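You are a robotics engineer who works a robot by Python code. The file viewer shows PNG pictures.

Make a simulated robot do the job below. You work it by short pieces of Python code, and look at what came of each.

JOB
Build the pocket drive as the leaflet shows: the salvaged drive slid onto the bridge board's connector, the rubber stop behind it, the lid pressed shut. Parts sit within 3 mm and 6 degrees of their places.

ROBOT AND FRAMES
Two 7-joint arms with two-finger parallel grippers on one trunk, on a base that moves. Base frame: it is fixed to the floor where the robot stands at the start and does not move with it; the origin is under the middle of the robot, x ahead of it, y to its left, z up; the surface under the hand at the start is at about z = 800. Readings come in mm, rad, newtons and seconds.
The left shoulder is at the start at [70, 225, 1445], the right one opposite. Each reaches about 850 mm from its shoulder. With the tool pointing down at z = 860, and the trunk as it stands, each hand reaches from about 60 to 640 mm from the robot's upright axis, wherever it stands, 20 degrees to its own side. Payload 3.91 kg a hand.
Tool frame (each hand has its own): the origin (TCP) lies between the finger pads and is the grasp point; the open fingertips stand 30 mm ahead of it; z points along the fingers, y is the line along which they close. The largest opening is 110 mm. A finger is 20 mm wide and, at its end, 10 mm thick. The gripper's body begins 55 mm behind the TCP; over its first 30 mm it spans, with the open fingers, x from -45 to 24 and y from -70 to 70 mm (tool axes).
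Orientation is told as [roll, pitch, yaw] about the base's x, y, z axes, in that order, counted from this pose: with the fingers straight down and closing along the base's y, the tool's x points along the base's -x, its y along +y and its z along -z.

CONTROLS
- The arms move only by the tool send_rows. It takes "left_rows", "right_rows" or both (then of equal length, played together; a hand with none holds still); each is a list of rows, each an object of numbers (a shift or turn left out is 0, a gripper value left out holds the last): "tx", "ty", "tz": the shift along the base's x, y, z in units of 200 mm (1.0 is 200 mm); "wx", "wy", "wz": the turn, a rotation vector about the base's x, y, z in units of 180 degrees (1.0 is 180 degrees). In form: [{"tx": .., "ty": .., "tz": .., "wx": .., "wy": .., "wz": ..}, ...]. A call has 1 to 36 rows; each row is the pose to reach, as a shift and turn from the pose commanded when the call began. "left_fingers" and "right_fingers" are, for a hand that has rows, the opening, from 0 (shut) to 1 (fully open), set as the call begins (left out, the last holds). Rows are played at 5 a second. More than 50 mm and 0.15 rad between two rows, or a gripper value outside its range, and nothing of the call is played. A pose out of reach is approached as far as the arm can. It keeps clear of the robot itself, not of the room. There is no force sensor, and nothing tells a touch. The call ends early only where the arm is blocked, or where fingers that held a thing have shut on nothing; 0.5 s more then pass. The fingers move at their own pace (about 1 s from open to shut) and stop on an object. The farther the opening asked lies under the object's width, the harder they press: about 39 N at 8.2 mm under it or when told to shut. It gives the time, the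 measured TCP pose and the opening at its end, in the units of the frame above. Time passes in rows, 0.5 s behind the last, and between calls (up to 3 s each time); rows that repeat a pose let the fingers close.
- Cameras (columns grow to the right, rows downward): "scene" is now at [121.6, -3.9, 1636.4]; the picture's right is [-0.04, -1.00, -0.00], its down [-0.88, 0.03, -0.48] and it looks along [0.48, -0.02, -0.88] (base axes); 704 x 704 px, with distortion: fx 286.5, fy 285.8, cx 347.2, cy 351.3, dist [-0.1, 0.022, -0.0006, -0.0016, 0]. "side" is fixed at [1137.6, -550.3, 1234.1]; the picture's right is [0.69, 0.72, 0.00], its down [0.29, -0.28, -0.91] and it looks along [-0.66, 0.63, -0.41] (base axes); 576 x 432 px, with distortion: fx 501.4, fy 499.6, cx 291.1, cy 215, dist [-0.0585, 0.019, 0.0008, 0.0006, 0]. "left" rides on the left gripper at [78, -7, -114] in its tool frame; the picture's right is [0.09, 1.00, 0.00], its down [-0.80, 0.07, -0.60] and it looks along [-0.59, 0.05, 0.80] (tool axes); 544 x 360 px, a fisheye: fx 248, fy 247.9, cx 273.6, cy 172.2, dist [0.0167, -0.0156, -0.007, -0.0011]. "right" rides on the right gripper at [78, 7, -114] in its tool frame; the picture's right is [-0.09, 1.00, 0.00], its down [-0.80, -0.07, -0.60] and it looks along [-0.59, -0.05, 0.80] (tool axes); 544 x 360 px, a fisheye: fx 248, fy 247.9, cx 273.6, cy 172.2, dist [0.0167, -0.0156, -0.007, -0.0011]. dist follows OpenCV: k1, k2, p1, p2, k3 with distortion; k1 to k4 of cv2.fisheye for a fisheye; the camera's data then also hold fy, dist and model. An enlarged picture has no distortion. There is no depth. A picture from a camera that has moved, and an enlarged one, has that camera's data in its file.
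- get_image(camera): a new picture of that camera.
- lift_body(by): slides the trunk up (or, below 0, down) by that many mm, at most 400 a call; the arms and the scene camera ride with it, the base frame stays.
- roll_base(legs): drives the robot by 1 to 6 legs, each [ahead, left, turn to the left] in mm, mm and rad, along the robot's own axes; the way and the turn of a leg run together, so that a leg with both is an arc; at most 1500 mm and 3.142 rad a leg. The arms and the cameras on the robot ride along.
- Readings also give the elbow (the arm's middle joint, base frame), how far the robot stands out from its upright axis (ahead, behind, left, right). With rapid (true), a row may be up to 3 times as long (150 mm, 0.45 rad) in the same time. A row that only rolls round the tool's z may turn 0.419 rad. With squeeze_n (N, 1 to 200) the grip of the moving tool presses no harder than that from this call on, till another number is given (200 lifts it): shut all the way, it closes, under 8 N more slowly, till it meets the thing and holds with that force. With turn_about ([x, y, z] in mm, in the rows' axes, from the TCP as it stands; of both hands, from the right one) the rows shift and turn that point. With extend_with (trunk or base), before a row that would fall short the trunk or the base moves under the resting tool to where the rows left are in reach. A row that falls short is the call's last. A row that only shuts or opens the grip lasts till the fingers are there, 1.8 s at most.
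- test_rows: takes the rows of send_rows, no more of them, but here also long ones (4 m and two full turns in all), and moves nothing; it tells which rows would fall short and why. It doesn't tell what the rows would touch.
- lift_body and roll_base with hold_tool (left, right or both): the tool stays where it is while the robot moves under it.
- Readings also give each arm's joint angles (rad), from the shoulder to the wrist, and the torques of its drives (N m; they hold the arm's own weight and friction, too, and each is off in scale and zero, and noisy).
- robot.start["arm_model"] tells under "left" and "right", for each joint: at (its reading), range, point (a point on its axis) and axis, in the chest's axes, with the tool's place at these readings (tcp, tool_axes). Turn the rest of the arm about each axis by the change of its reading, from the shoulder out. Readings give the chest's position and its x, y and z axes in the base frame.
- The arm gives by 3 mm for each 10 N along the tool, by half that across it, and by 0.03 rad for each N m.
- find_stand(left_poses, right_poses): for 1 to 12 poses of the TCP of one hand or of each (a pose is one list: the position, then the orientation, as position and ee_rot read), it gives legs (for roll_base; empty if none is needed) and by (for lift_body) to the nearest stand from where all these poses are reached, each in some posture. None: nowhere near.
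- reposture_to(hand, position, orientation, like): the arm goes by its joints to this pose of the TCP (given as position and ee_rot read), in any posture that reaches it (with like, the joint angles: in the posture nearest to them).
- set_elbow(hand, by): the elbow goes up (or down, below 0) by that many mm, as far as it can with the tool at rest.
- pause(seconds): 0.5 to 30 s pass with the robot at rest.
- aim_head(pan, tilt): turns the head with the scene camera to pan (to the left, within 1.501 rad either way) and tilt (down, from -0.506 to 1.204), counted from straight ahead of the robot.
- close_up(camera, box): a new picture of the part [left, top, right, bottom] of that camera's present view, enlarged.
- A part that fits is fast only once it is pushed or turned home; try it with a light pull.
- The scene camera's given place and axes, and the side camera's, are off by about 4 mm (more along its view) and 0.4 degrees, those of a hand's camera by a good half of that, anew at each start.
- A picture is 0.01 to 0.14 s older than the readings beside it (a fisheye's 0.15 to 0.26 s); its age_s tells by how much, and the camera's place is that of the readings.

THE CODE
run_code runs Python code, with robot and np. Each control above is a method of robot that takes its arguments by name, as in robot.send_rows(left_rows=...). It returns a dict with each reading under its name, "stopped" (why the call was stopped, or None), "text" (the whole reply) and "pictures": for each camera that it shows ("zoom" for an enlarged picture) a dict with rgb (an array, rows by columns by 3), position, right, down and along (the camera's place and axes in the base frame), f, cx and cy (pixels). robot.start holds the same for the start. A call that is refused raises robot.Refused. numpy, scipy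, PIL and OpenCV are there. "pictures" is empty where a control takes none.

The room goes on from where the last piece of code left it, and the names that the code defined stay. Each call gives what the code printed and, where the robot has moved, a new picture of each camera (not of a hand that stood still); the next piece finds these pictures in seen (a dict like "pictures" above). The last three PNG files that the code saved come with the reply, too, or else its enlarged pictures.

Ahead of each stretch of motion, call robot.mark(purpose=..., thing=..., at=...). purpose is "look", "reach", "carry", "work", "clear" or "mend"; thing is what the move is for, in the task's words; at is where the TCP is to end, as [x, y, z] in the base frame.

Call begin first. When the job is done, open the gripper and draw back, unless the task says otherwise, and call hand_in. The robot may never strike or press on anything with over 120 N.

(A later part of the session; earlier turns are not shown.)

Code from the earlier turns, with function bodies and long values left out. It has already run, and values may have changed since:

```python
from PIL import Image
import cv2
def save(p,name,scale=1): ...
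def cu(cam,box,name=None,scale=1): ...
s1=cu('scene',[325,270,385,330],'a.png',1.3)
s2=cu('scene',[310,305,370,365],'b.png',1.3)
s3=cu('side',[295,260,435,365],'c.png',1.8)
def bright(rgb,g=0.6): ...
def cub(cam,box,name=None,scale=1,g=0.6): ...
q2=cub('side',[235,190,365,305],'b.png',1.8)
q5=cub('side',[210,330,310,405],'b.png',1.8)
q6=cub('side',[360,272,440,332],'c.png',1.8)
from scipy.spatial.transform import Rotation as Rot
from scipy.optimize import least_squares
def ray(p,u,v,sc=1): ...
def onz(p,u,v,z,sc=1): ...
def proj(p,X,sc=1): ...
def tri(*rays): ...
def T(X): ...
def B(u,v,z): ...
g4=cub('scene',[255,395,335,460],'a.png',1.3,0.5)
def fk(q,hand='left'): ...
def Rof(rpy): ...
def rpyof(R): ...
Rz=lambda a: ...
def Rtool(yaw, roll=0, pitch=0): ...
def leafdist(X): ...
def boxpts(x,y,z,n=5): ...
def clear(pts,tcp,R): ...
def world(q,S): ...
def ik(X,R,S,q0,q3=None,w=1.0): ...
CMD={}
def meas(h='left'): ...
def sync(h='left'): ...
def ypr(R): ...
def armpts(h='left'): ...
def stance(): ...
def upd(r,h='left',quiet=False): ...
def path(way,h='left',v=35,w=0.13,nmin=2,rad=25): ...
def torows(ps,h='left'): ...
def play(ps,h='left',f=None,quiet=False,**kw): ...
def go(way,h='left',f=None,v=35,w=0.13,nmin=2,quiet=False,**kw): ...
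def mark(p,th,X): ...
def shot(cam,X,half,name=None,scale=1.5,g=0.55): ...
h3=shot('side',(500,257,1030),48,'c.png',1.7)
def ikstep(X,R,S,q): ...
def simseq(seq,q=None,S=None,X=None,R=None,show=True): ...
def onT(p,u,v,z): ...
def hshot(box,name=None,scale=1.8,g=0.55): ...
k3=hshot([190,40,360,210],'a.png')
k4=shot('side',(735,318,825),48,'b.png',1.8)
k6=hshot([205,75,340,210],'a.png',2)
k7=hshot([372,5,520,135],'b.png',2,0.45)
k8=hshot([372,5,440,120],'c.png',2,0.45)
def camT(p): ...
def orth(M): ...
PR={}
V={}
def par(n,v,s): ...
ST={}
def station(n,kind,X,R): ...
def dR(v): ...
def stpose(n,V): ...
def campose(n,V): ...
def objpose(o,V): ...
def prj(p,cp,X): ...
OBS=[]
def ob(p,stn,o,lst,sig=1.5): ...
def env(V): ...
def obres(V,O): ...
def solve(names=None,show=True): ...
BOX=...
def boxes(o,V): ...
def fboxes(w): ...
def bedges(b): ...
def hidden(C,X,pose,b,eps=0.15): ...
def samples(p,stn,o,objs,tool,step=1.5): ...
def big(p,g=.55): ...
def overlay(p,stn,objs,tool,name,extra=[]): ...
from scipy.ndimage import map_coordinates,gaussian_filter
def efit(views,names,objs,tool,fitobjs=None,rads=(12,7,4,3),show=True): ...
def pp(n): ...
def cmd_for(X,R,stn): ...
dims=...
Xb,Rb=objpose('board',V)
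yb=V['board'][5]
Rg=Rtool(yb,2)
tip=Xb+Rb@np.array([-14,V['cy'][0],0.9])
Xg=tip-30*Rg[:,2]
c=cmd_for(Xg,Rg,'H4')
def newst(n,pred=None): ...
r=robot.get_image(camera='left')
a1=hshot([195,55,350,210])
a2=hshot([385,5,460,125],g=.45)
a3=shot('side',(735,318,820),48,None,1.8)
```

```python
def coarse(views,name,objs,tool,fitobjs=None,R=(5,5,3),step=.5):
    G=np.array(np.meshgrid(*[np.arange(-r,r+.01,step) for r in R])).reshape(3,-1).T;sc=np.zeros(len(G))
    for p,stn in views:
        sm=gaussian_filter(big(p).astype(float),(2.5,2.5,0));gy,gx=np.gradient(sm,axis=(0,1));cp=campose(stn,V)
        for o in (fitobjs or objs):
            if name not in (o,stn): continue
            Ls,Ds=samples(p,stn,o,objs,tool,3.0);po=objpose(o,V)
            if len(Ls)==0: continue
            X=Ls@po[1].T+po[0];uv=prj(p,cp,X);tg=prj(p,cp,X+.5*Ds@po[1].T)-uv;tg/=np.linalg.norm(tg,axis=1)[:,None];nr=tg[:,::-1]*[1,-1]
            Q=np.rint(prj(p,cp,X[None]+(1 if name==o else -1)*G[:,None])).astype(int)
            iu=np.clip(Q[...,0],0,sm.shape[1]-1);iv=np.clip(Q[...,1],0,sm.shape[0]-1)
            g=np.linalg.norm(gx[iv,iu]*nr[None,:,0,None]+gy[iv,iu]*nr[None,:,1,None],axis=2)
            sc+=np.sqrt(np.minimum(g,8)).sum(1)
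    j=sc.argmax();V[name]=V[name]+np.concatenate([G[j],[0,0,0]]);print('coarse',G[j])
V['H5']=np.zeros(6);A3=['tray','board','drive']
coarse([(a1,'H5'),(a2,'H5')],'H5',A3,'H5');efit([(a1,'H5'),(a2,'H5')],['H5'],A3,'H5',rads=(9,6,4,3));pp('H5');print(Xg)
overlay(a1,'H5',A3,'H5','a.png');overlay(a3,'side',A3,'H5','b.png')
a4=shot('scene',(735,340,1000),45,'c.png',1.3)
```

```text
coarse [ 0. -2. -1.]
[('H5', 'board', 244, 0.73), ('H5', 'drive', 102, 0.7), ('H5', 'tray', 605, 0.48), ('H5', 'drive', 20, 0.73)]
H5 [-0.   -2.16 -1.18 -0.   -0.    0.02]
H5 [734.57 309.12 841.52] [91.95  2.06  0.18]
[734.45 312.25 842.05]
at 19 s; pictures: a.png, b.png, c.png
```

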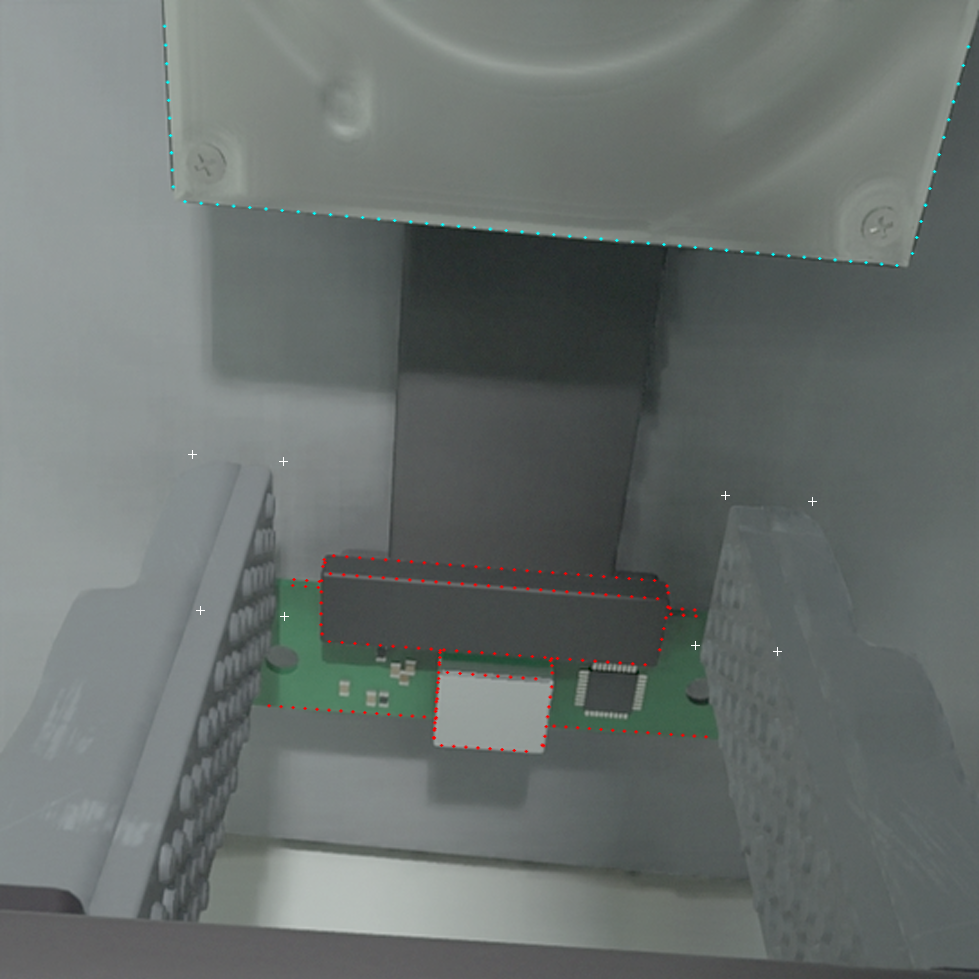

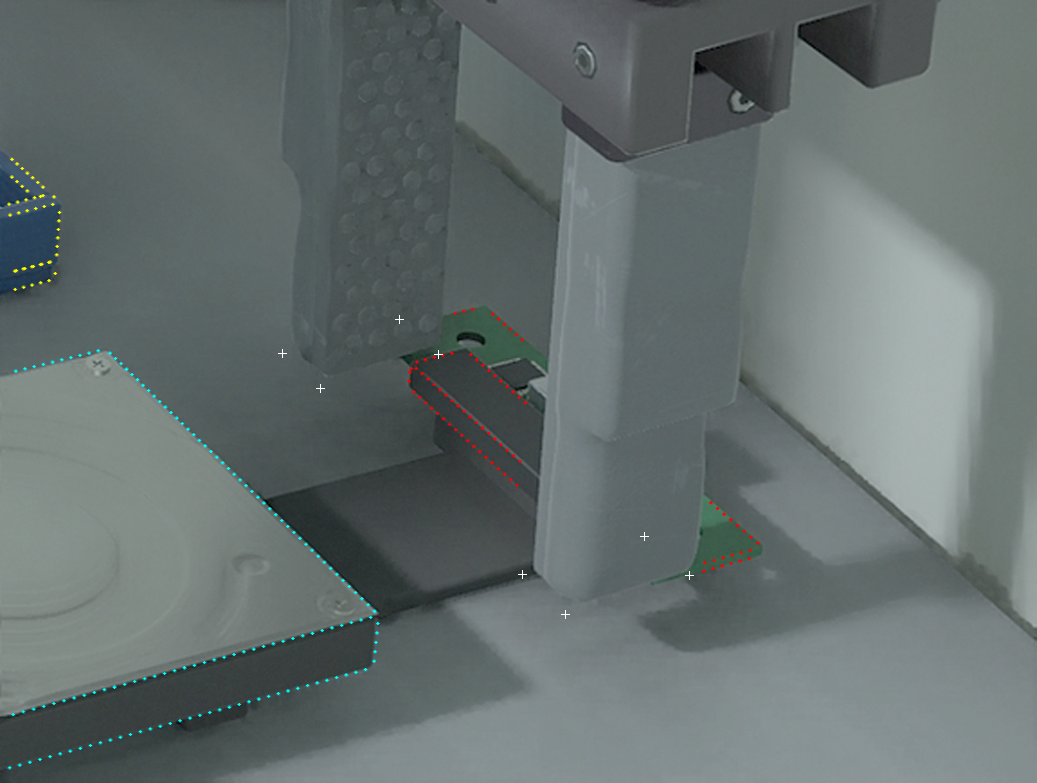

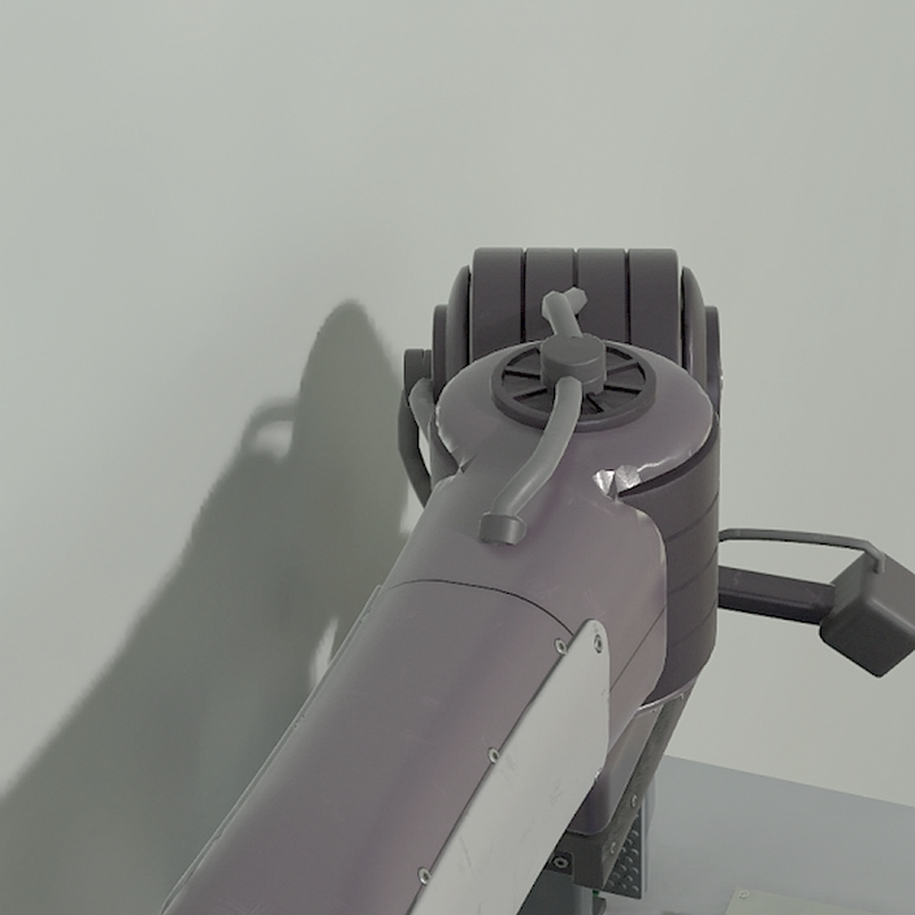

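```python
r=robot.pause(seconds=0.5);upd(r)
b1=hshot([195,55,350,210]);b2=hshot([385,5,460,125],g=.45);b3=shot('side',(735,318,820),48,None,1.8)
newst('H6')
coarse([(b1,'H6'),(b2,'H6')],'H6',A3,'H6');efit([(b1,'H6'),(b2,'H6')],['H6'],A3,'H6',rads=(9,6,4,3));pp('H6');print(Xg)
overlay(b1,'H6',A3,'H6','a.png');overlay(b3,'side',A3,'H6','b.png')
print(b1['age_s'],b3['age_s'],a3['age_s'],k4['age_s'],k6['age_s'],T(b1['position']))
```

```text
t 19.7 stopped None TCP [734.46 311.56 842.6 ] yaw,roll,pitch [91.93  2.06  0.18] w 49.4 err [-1.07 -1.18  0.32]
 q [ 0.77  0.31  0.29  0.67  0.28 -1.48  1.26] tq [17.78  6.19 -0.25  8.69  0.02  0.01 -0.11] elbow [ 375.58  261.45 1084.9 ] stance [   6.08   53.84  -20.54 1274.7 ]
 clr {'up': (53, 105), 'el': (43, 95), 'fo': (44, 115), 'w': (14, 131), 'n': (22, 167), 'h': (14, 137)}
coarse [-0.5 -2.  -1. ]
[('H6', 'board', 237, 0.75), ('H6', 'drive', 102, 0.51), ('H6', 'tray', 638, 0.49), ('H6', 'drive', 19, 0.75)]
H6 [-0.27 -1.99 -0.49 -0.01 -0.03  0.01]
H6 [734.18 309.57 842.11] [91.95  2.04  0.15]
[734.45 312.25 842.05]
0.256 0.029 0.017 0.034 0.26 [743.47 229.88 953.1 ]
at 20 s; pictures: scene, side, a.png, b.png
```

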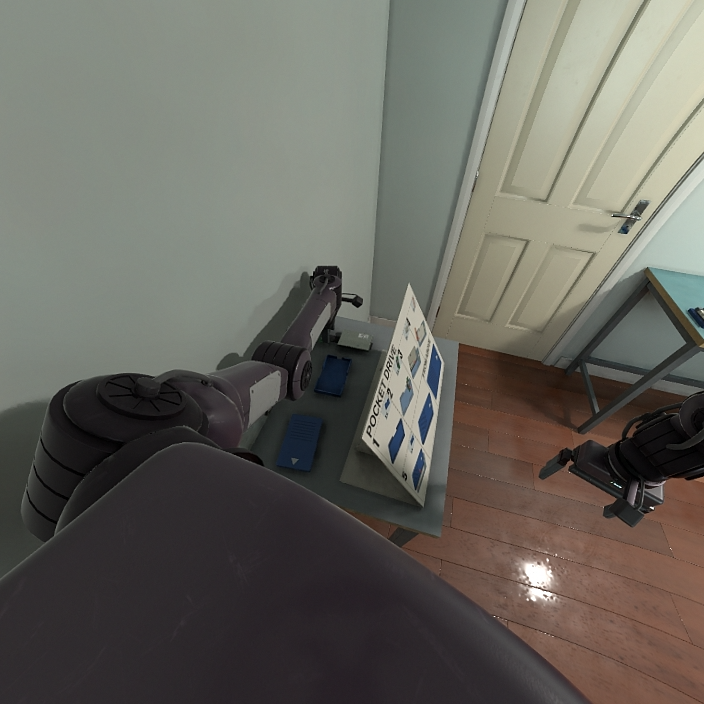

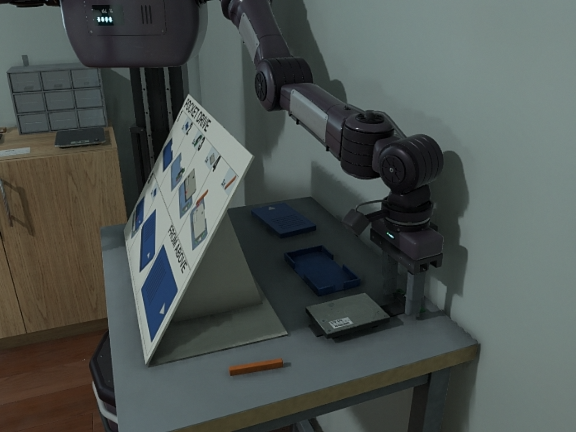

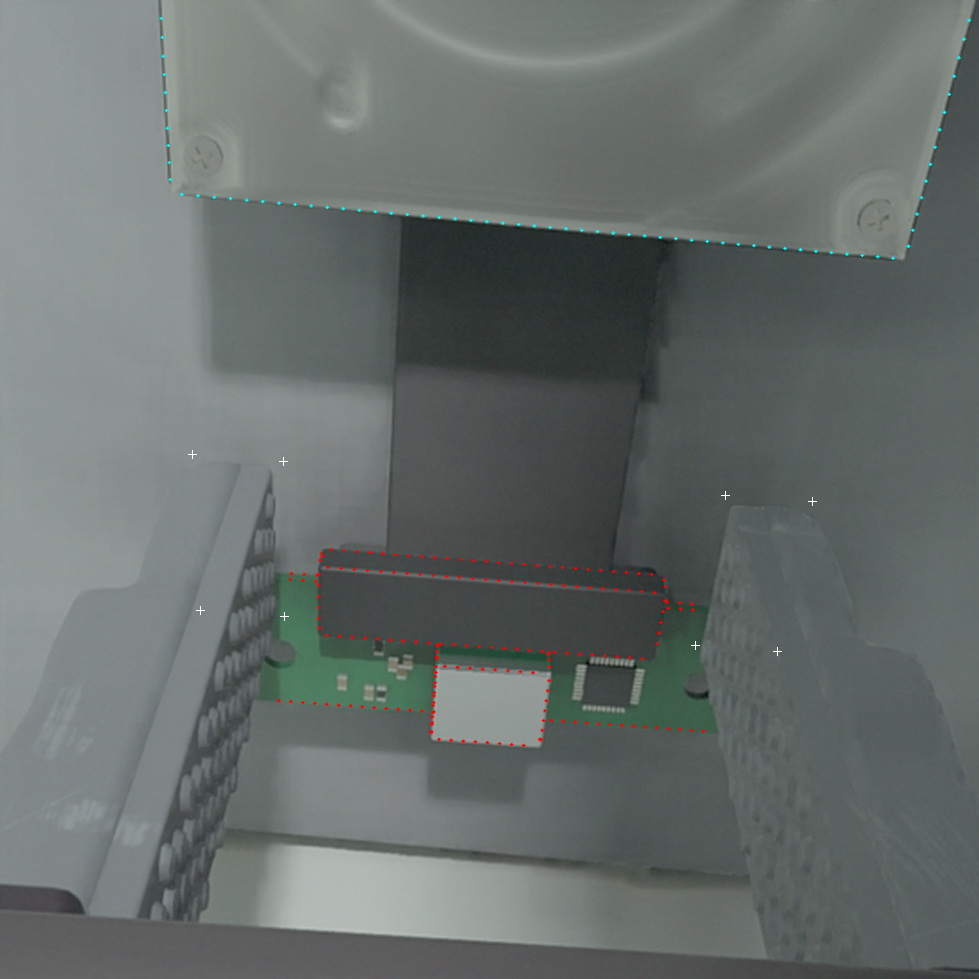

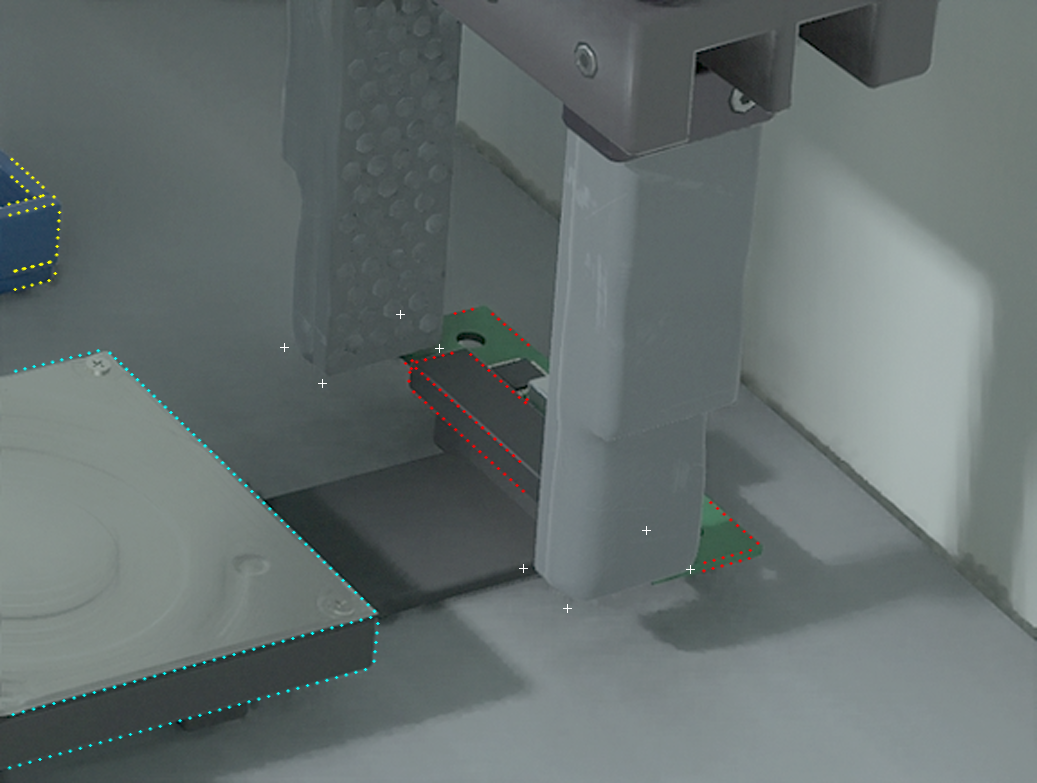

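```python
def crop(p,u,v,h=40,z=6,g=.55):
    im=big(p);M=np.array([[z,0,-(u-h)*z],[0,z,-(v-h)*z]],float);c=cv2.warpAffine(im,M,(2*h*z,2*h*z),flags=cv2.INTER_CUBIC).astype(float)
    lo,hi=np.percentile(c,[1,99]);c=np.clip((c-lo)/(hi-lo)*255,0,255).astype(np.uint8)
    for k in range(-h,h+1,10):
        for j in range(-h,h+1,10): cv2.circle(c,((k+h)*z,(j+h)*z),3 if k==j==0 else 1,(255,0,0),-1)
    cv2.putText(c,f'{u},{v}',(5,20),0,.6,(255,255,0),2);return c
def crops(lst,name,h=30,z=6,n=3):
    cs=[crop(p,u,v,h,z) for p,u,v in lst]
    while len(cs)%n: cs.append(cs[0]*0)
    Image.fromarray(np.vstack([np.hstack(cs[i:i+n]) for i in range(0,len(cs),n)])).save(name)
crops([(b3,328,376),(b3,443,345),(b3,537,563),(b1,272,468),(b1,731,507),(b1,275,620),(h3,578,493),(h3,667,512),(h3,428,589)],'a.png')
```

```text
at 20 s; pictures: a.png
```

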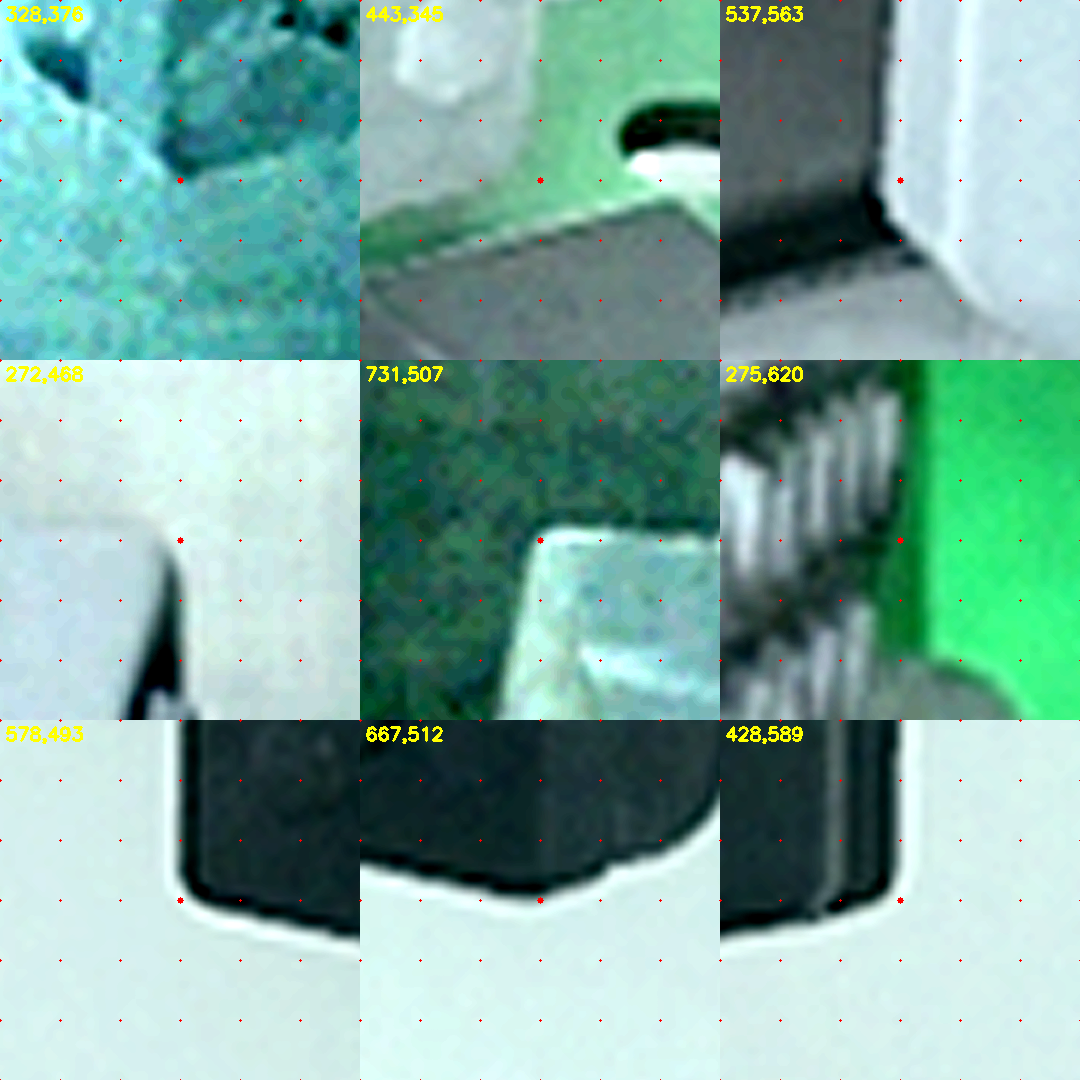

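```python
OBS[:]=[o for o in OBS if not(o[1]=='side' and o[2] in('H4','H1'))]
station('H4s','tool',*k4['tool']);station('H1s','tool',*h3['tool'])
for n in ('H4','H1','H2'): PR[n]=(PR[n][0],np.array([2.5,2.5,2.5,.3,.3,.3]))
ob(k4,'side','H4s',[('fx,30.95+fd,30',282,251),('-fx,30.95+fd,30',396,219)],2)
ob(h3,'side','H1s',[('fx,30.95+fd,30',578,492),('-fx,30.95+fd,30',667,513),('-fx,-30.95-fd,30',428,589)],2)
ob(b3,'side','H6',[('fx,24.7+fd,30',327,377),('-fx,24.7+fd,30',441,345),('fx,-24.7-fd,30',534,569)],1.5)
ob(b1,'H6','H6',[('fx,-24.7-fd,30',272,465),('fx,24.7+fd,30',730,505)],1.5)
efit([(k6,'H4'),(k8,'H4'),(k7,'H4'),(k3,'H4'),(b1,'H6'),(b2,'H6'),(s1,'sc0'),(s2,'sc0'),(s3,'side'),(q2,'side'),(q6,'side')],['H4','H4s','H1s','H6','H1','H2','he','side','sc0','tray','board','drive','fx','fd']+dims,A3,None,rads=(4,3),show=False)
print({n:round(float(V[n][0]),2) for n in dims+['fx','fd']},V['he'],V['side'],[V[n] for n in ('H4','H4s','H6','H1','H1s')])
for n in ['H6','H4s','tray','board','drive']: pp(n)
def rel(a,b,loc=(0,0,0)):
    Xa,Ra=objpose(a,V);Xb,Rb=objpose(b,V);return Rb.T@(Xa+Ra@np.array(loc,float)-Xb)
print('tip in board',rel('H6','board',(0,0,30)))
overlay(b3,'side',A3,'H6','b.png')
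```

```text
[('H4', 'board', 318, 0.69), ('H4', 'drive', 50, 0.72), ('H4', 'tray', 723, 0.57), ('H4', 'drive', 21, 0.16), ('H4', 'tray', 1248, 0.62), ('H4', 'drive', 137, 0.22), ('H4', 'board', 334, 0.59), ('H4', 'drive', 118, 0.4), ('H6', 'board', 265, 0.63), ('H6', 'drive', 102, 0.62), ('H6', 'tray', 612, 0.54), ('H6', 'drive', 19, 0.16), ('sc0', 'tray', 588, 0.43), ('sc0', 'board', 333, 0.37), ('sc0', 'drive', 396, 0.34), ('sc0', 'tray', 1370, 0.5), ('sc0', 'drive', 161, 0.33), ('side', 'tray', 779, 0.38), ('side', 'board', 326, 0.6), ('side', 'drive', 486, 0.36), ('side', 'tray', 1404, 0.53), ('side', 'drive', 108, 0.35), ('side', 'board', 340, 0.67), ('side', 'drive', 164, 0.3)]
{'L': 65.98, 'W': 38.44, 'H': 13.93, 't': 2.74, 'F': 3.69, 'n': 7.69, 'g1': 12.19, 'g2': -24.21, 'px': 55.98, 'py': 26.02, 'pz': 8.85, 'dl': 49.85, 'dw': 34.81, 'dh': 8.36, 'bf': 6.96, 'br': 11.0, 'bw': 33.1, 'bt': 1.4, 'cr': 15.54, 'cf': 6.26, 'cw': 19.92, 'cy': -0.92, 'ct': 4.11, 'cb': 0.14, 'uf': 7.05, 'ur': 3.99, 'uw': 6.76, 'ut': 5.42, 'fx': 9.69, 'fd': 0.9} [ 0.89 -0.05 -0.12  0.18  0.1   0.02] [ 2.22 -3.42  1.62  0.21  0.06  0.04] [array([-1.79,  2.89, -0.73, -0.02, -0.11, -0.04]), array([-0.02, -0.08, -0.2 , -0.01, -0.  ,  0.02]), array([-0.58, -0.18, -0.06, -0.03, -0.05, -0.08]), array([ 1.56,  0.3 , -1.5 ,  0.06, -0.03, -0.13]), array([-0.14, -0.08,  0.16,  0.01,  0.04,  0.07])]
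H6 [733.87 311.38 842.54] [91.85  2.03  0.13]
H4s [734.41 306.38 866.7 ] [91.26  2.91  0.06]
tray [590.99 245.47 800.12] [0.  0.  3.4]
board [732.51 328.35 811.45] [ 0.   -0.   91.91]
drive [735.89 221.95 818.81] [-0.    0.   91.93]
tip in board [-15.94  -0.77   1.11]
at 20 s; pictures: b.png
```

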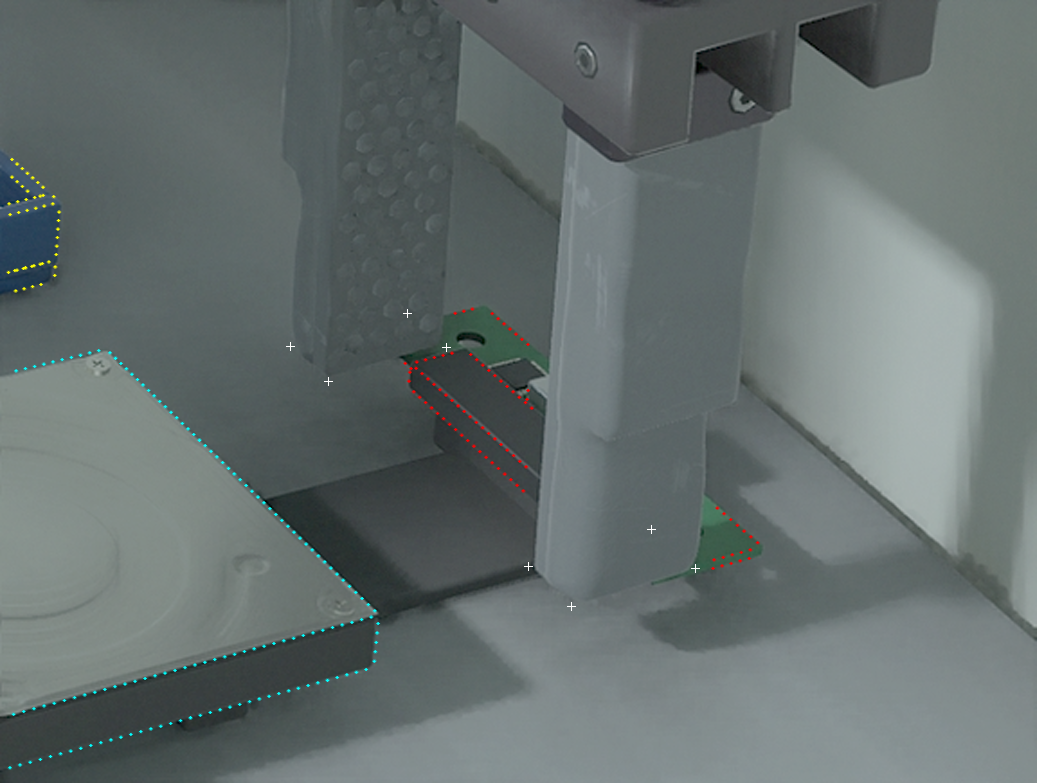

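```python
X,R=CMD['left'];X1=X+[0,1.4,-0.6]
mark('reach','bridge board',X1)
r=play([(X1,R)]*5,f=0,squeeze_n=25)
b4=hshot([205,75,340,210],'a.png');b5=shot('side',(735,318,820),48,'b.png',1.8)
```

```text
t 20.8 stopped None TCP [735.21 312.09 840.7 ] yaw,roll,pitch [92.05  2.23  0.25] w 39.0 err [-0.32 -2.04 -0.98]
 q [ 0.78  0.32  0.29  0.65  0.28 -1.47  1.26] tq [16.7   6.75  0.32  8.51  0.   -0.12 -0.09] elbow [ 378.87  264.46 1087.5 ] stance [   5.94   53.9   -20.54 1274.7 ]
 clr {'up': (52, 106), 'el': (42, 96), 'fo': (41, 116), 'w': (11, 134), 'n': (19, 170), 'h': (13, 138)}
at 21 s; pictures: scene, left, side, a.png, b.png
```

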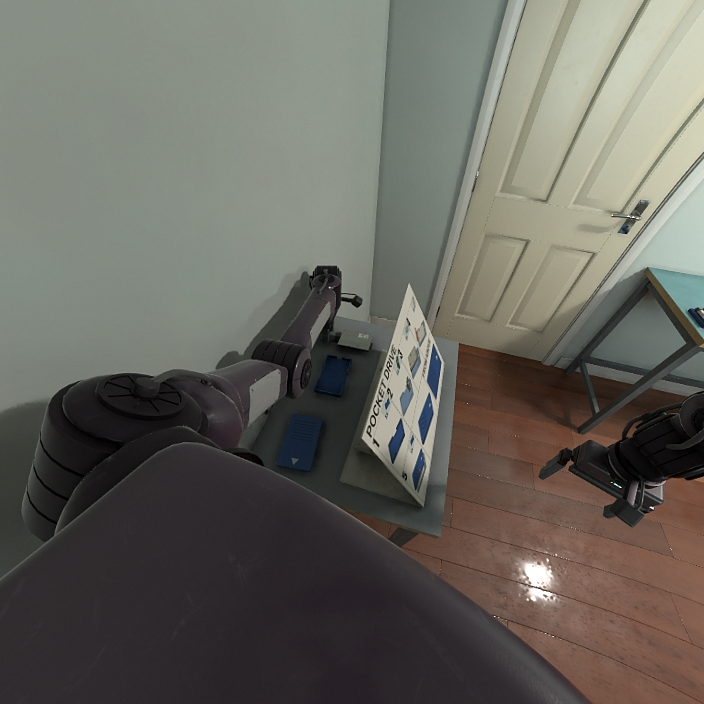

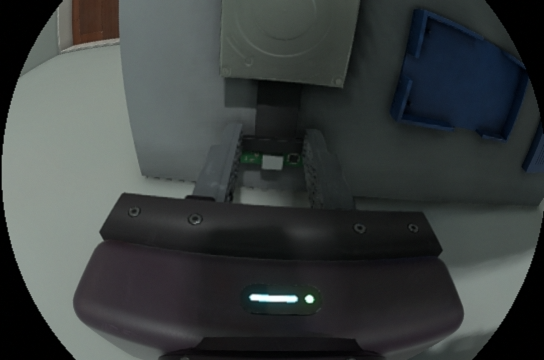

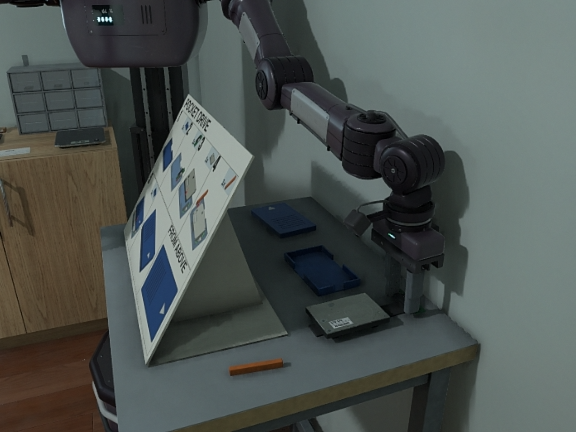

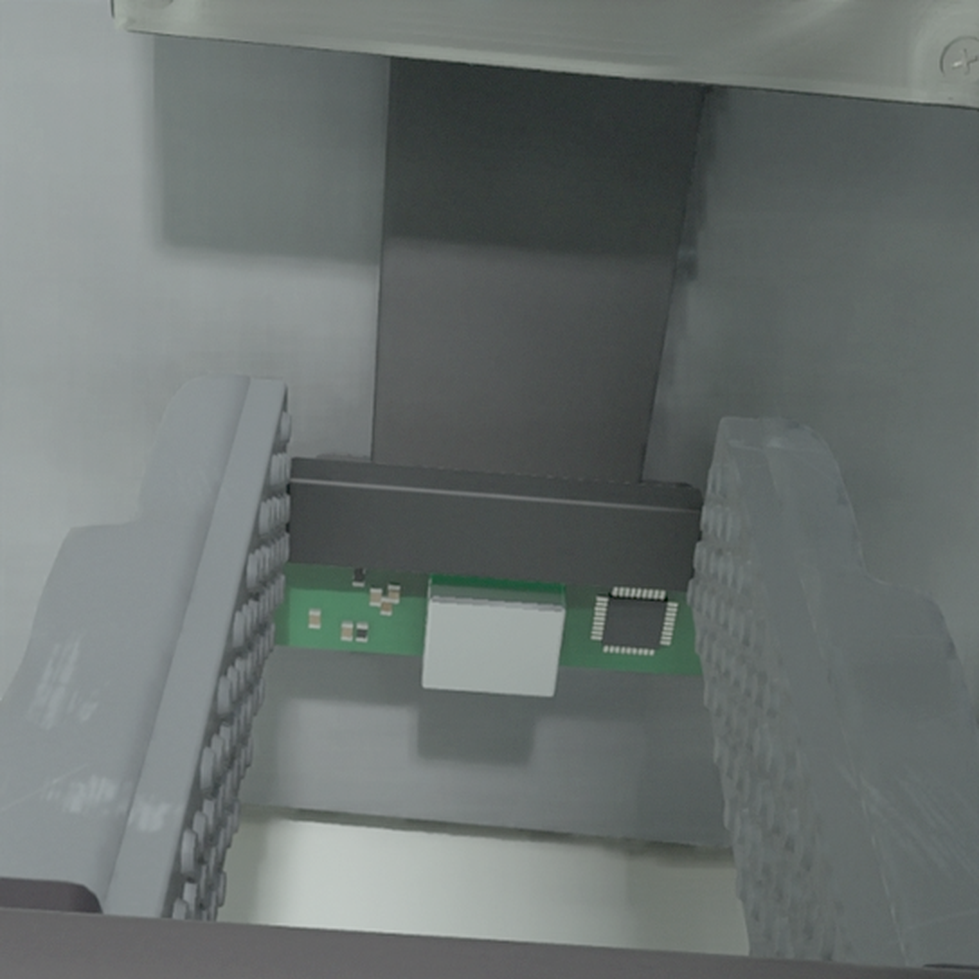

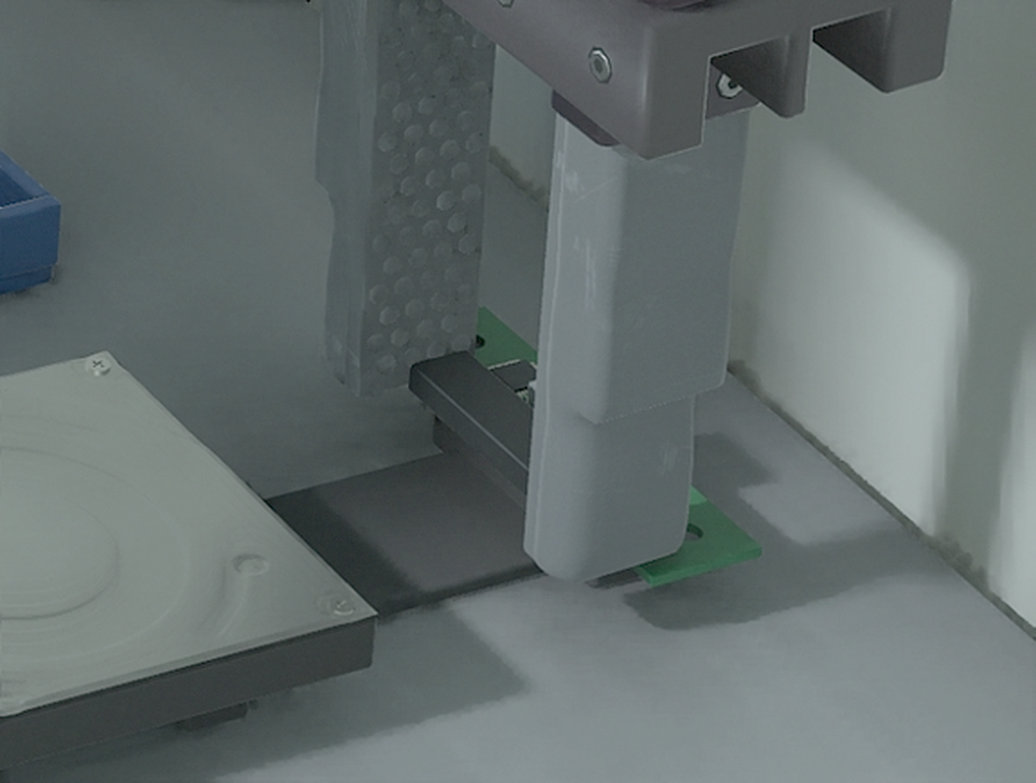

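```python
def setobj(o,X,R,sig=[3,3,3,1,1,2]): par(o,np.concatenate([X,Rot.from_matrix(R).as_euler('xyz',degrees=True)]),sig)
def inhand(o,stn):
    Xo,Ro=objpose(o,V);Xt,Rt=stpose(stn,V);return Rt.T@(Xo-Xt),Rt.T@Ro
def tool_for(G,Xo,Ro): Rt=Ro@G[1].T;return Xo-Rt@G[0],Rt
def intray(x,y,z,yaw=0,pitch=0,tr='tray'):
    Xt,Rt=objpose(tr,V);return Xt+Rt@np.array([x,y,z],float),Rt@Rot.from_euler('yz',[pitch,yaw],degrees=True).as_matrix()
def relp(a,b):
    Xa,Ra=objpose(a,V);Xb,Rb=objpose(b,V);print(a,'in',b,Rb.T@(Xa-Xb),Rot.from_matrix(Rb.T@Ra).as_euler('xyz',degrees=True))
newst('H7');b6=hshot([385,5,460,125],g=.45)
coarse([(b4,'H7'),(b6,'H7')],'H7',A3,'H7');efit([(b4,'H7'),(b6,'H7')],['H7'],A3,'H7',rads=(9,6,4,3));print(rel('H7','board',(0,0,30)))
G=inhand('board','H7');E=env(V)
Xp,Rp=tool_for(G,*intray(E['px']-2,0,19))
print(Xp,ypr(Rp))
X,R=CMD['left']
mark('carry','bridge board',Xp)
ps=path([(X+[0,-2,14],R,9),(X+[-14,-16,24],Rtool(80,2)),(Xp+[10,6,13],Rtool(15,0,-1.5)),(Xp+[0,0,2],Rp,12),(Xp,Rp,2)],v=30)
r=play(ps+[ps[-1]])
def look(stn,held=None,G=None,objs=['tray'],boxes_=[[195,55,350,210],[180,0,370,150]],sideat=None,sig=[1,1,1,1,1,1],fit=True,R=(4,4,2.5)):
    newst(stn);vs=[(hshot(b,g=.5),stn) for b in boxes_]
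    sd=shot('side',sideat if sideat is not None else meas()[0]-[0,0,25],48,None,1.8)
    al=list(objs)
    def put():
        Xt,Rt=stpose(stn,V);setobj(held,Xt+Rt@G[0],Rt@G[1],sig)
    if held: put();al=al+[held]
    coarse(vs,stn,al,stn,fitobjs=objs,R=R);efit(vs,[stn],al,stn,fitobjs=objs,rads=(7,4,3))
    if held:
        put()
        if fit: efit(vs+[(sd,'side')],[held],al,stn,fitobjs=[held],rads=(7,4,3),show=False)
        g=inhand(held,stn);print('in hand shift',g[0]-G[0],np.degrees(Rot.from_matrix(g[1]@G[1].T).as_rotvec()));relp(held,objs[0])
    pp(stn);overlay(vs[0][0],stn,al,stn,'a.png');overlay(sd,'side',al,stn,'b.png');return vs,sd
vs,sd=look('H8','board_h',G)
```

```text
coarse [-1.  1.  2.]
[('H7', 'board', 196, 0.76), ('H7', 'drive', 67, 0.6), ('H7', 'tray', 684, 0.78), ('H7', 'drive', 20, 0.8)]
H7 [-1.01  1.08  1.16 -0.02  0.18 -0.12]
[-14.06  -1.     0.43]
[629.76 246.59 849.53] [ 3.4   0.49 -2.2 ]
t 25.3 stopped None TCP [629.13 245.98 850.2 ] yaw,roll,pitch [ 3.75  0.35 -1.87] w 39.0 err [-0.63 -0.61  0.67]
 q [ 0.34  0.1   0.46  1.4  -0.46 -1.72  0.41] tq [13.22  4.69 -0.21  8.78  0.02  0.07 -0.09] elbow [ 268.1   237.69 1001.3 ] stance [   3.48   54.6   -20.54 1275.  ]
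 clr {'up': (70, 100), 'el': (65, 95), 'fo': (51, 110), 'w': (47, 99), 'n': (82, 109), 'h': (52, 121)}
coarse [-1.  -0.5  0.5]
[('H8', 'tray', 293, 0.85), ('H8', 'tray', 573, 0.59)]
H8 [-0.94 -0.64  0.18  0.02 -0.01 -0.25]
[('H8', 'board_h', 211, 0.65), ('H8', 'board_h', 210, 0.49), ('side', 'board_h', 305, 0.96)]
in hand shift [-0.28  0.03  0.56] [ 0.18 -0.52  0.16]
board_h in tray [52.46 -1.16 19.22] [-0.27 -0.2  -0.08]
H8 [628.19 245.34 850.38] [ 3.49  0.37 -1.88]
at 25 s; pictures: scene, left, side, a.png, b.png
```

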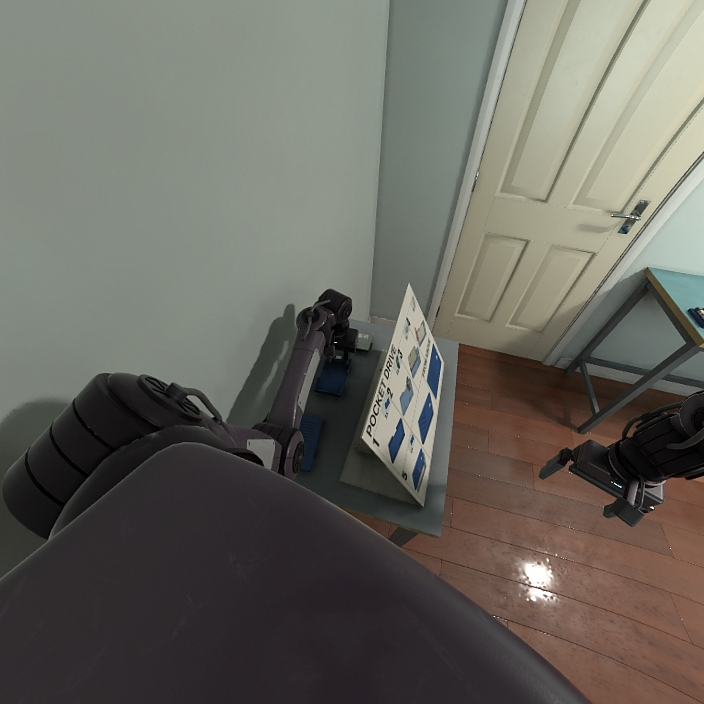

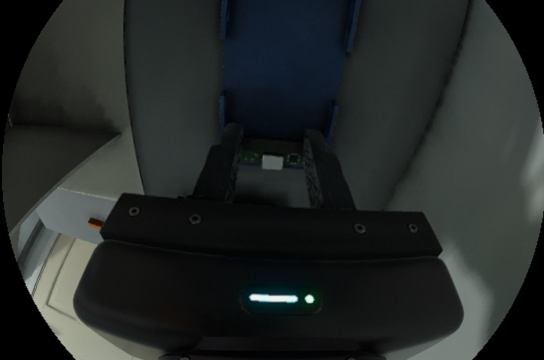

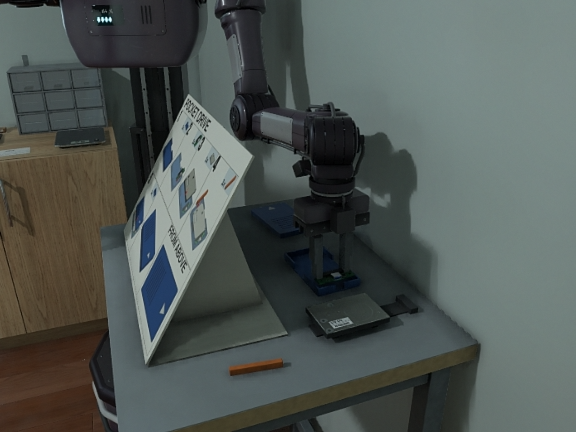

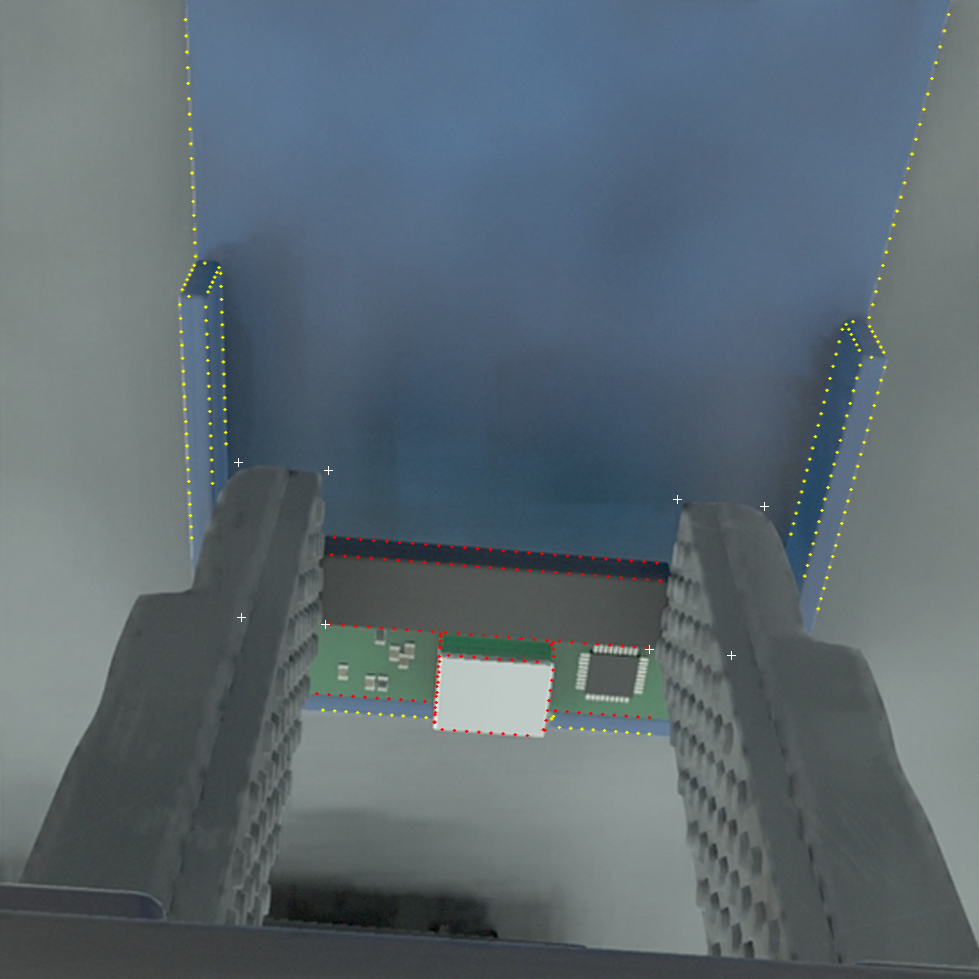

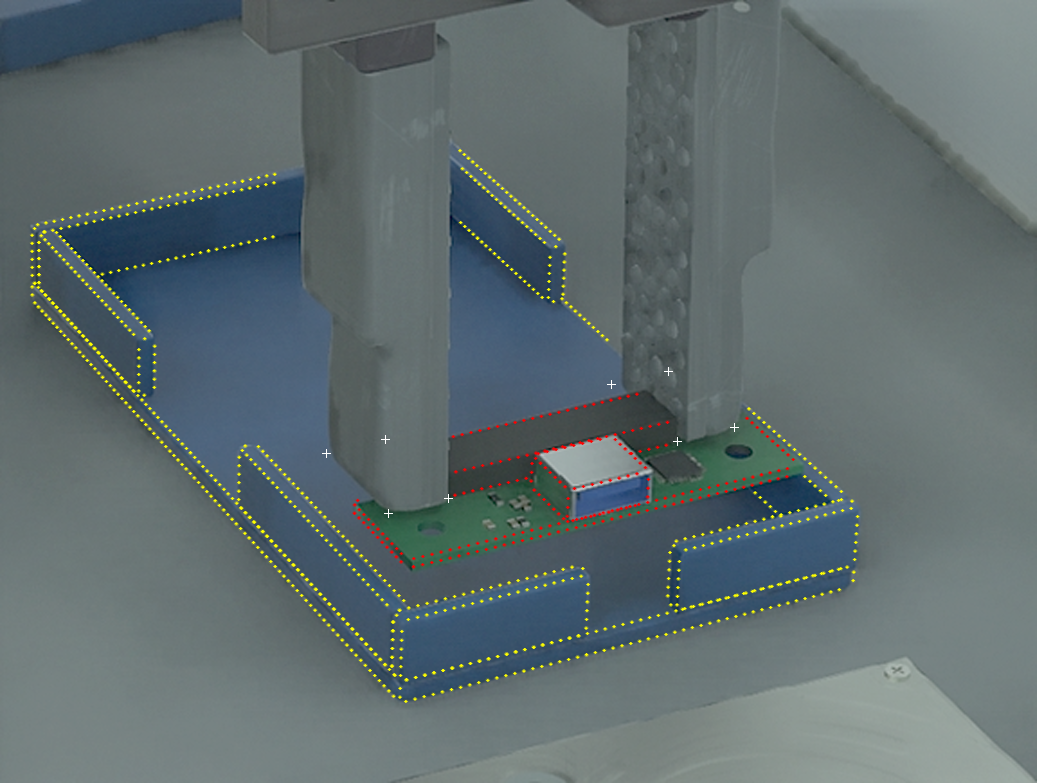

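```python
def cmd_obj(o,stn,Xo,Ro):
    g=inhand(o,stn);return cmd_for(*tool_for(g,Xo,Ro),stn)
def dtray(dx,dy,dz,dyaw=0,base=None):
    X,R=CMD['left'] if base is None else base;return X+objpose('tray',V)[1]@np.array([dx,dy,dz],float),Rz(np.radians(dyaw))@R
ps=[dtray(0.6,0.6,-2),dtray(1.3,0.9,-5),dtray(2.0,0.9,-6.8),dtray(2.4,0.9,-7.2)]
mark('carry','bridge board',ps[-1][0])
r=play(ps+[ps[-1]]*2)
vs,sd=look('H9','board_h',G,sig=[.5,.5,.3,.3,.3,.5])
```

```text
t 26.6 stopped None TCP [630.58 245.61 843.2 ] yaw,roll,pitch [ 3.75  0.35 -1.87] w 39.0 err [-1.52 -2.01  0.87]
 q [ 0.33  0.11  0.46  1.38 -0.46 -1.7   0.41] tq [12.67  4.49 -0.19  8.71 -0.02 -0.02 -0.11] elbow [ 265.61  242.07 1003.6 ] stance [   3.48   54.6   -20.54 1275.  ]
 clr {'up': (70, 102), 'el': (62, 96), 'fo': (50, 112), 'w': (46, 101), 'n': (81, 111), 'h': (52, 124)}
coarse [ 0.   1.  -0.5]
[('H9', 'tray', 328, 0.68), ('H9', 'tray', 552, 0.56)]
H9 [-0.23  0.84 -0.42  0.04  0.02 -0.19]
[('H9', 'board_h', 209, 0.52), ('H9', 'board_h', 208, 0.49), ('side', 'board_h', 213, 0.71)]
in hand shift [ 0.29 -0.07 -0.42] [-0.24 -0.17 -0.06]
board_h in tray [54.08 -0.24 12.56] [0.15 0.18 0.21]
H9 [630.36 246.46 842.78] [ 3.55  0.39 -1.85]
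at 27 s; pictures: scene, left, side, a.png, b.png
```

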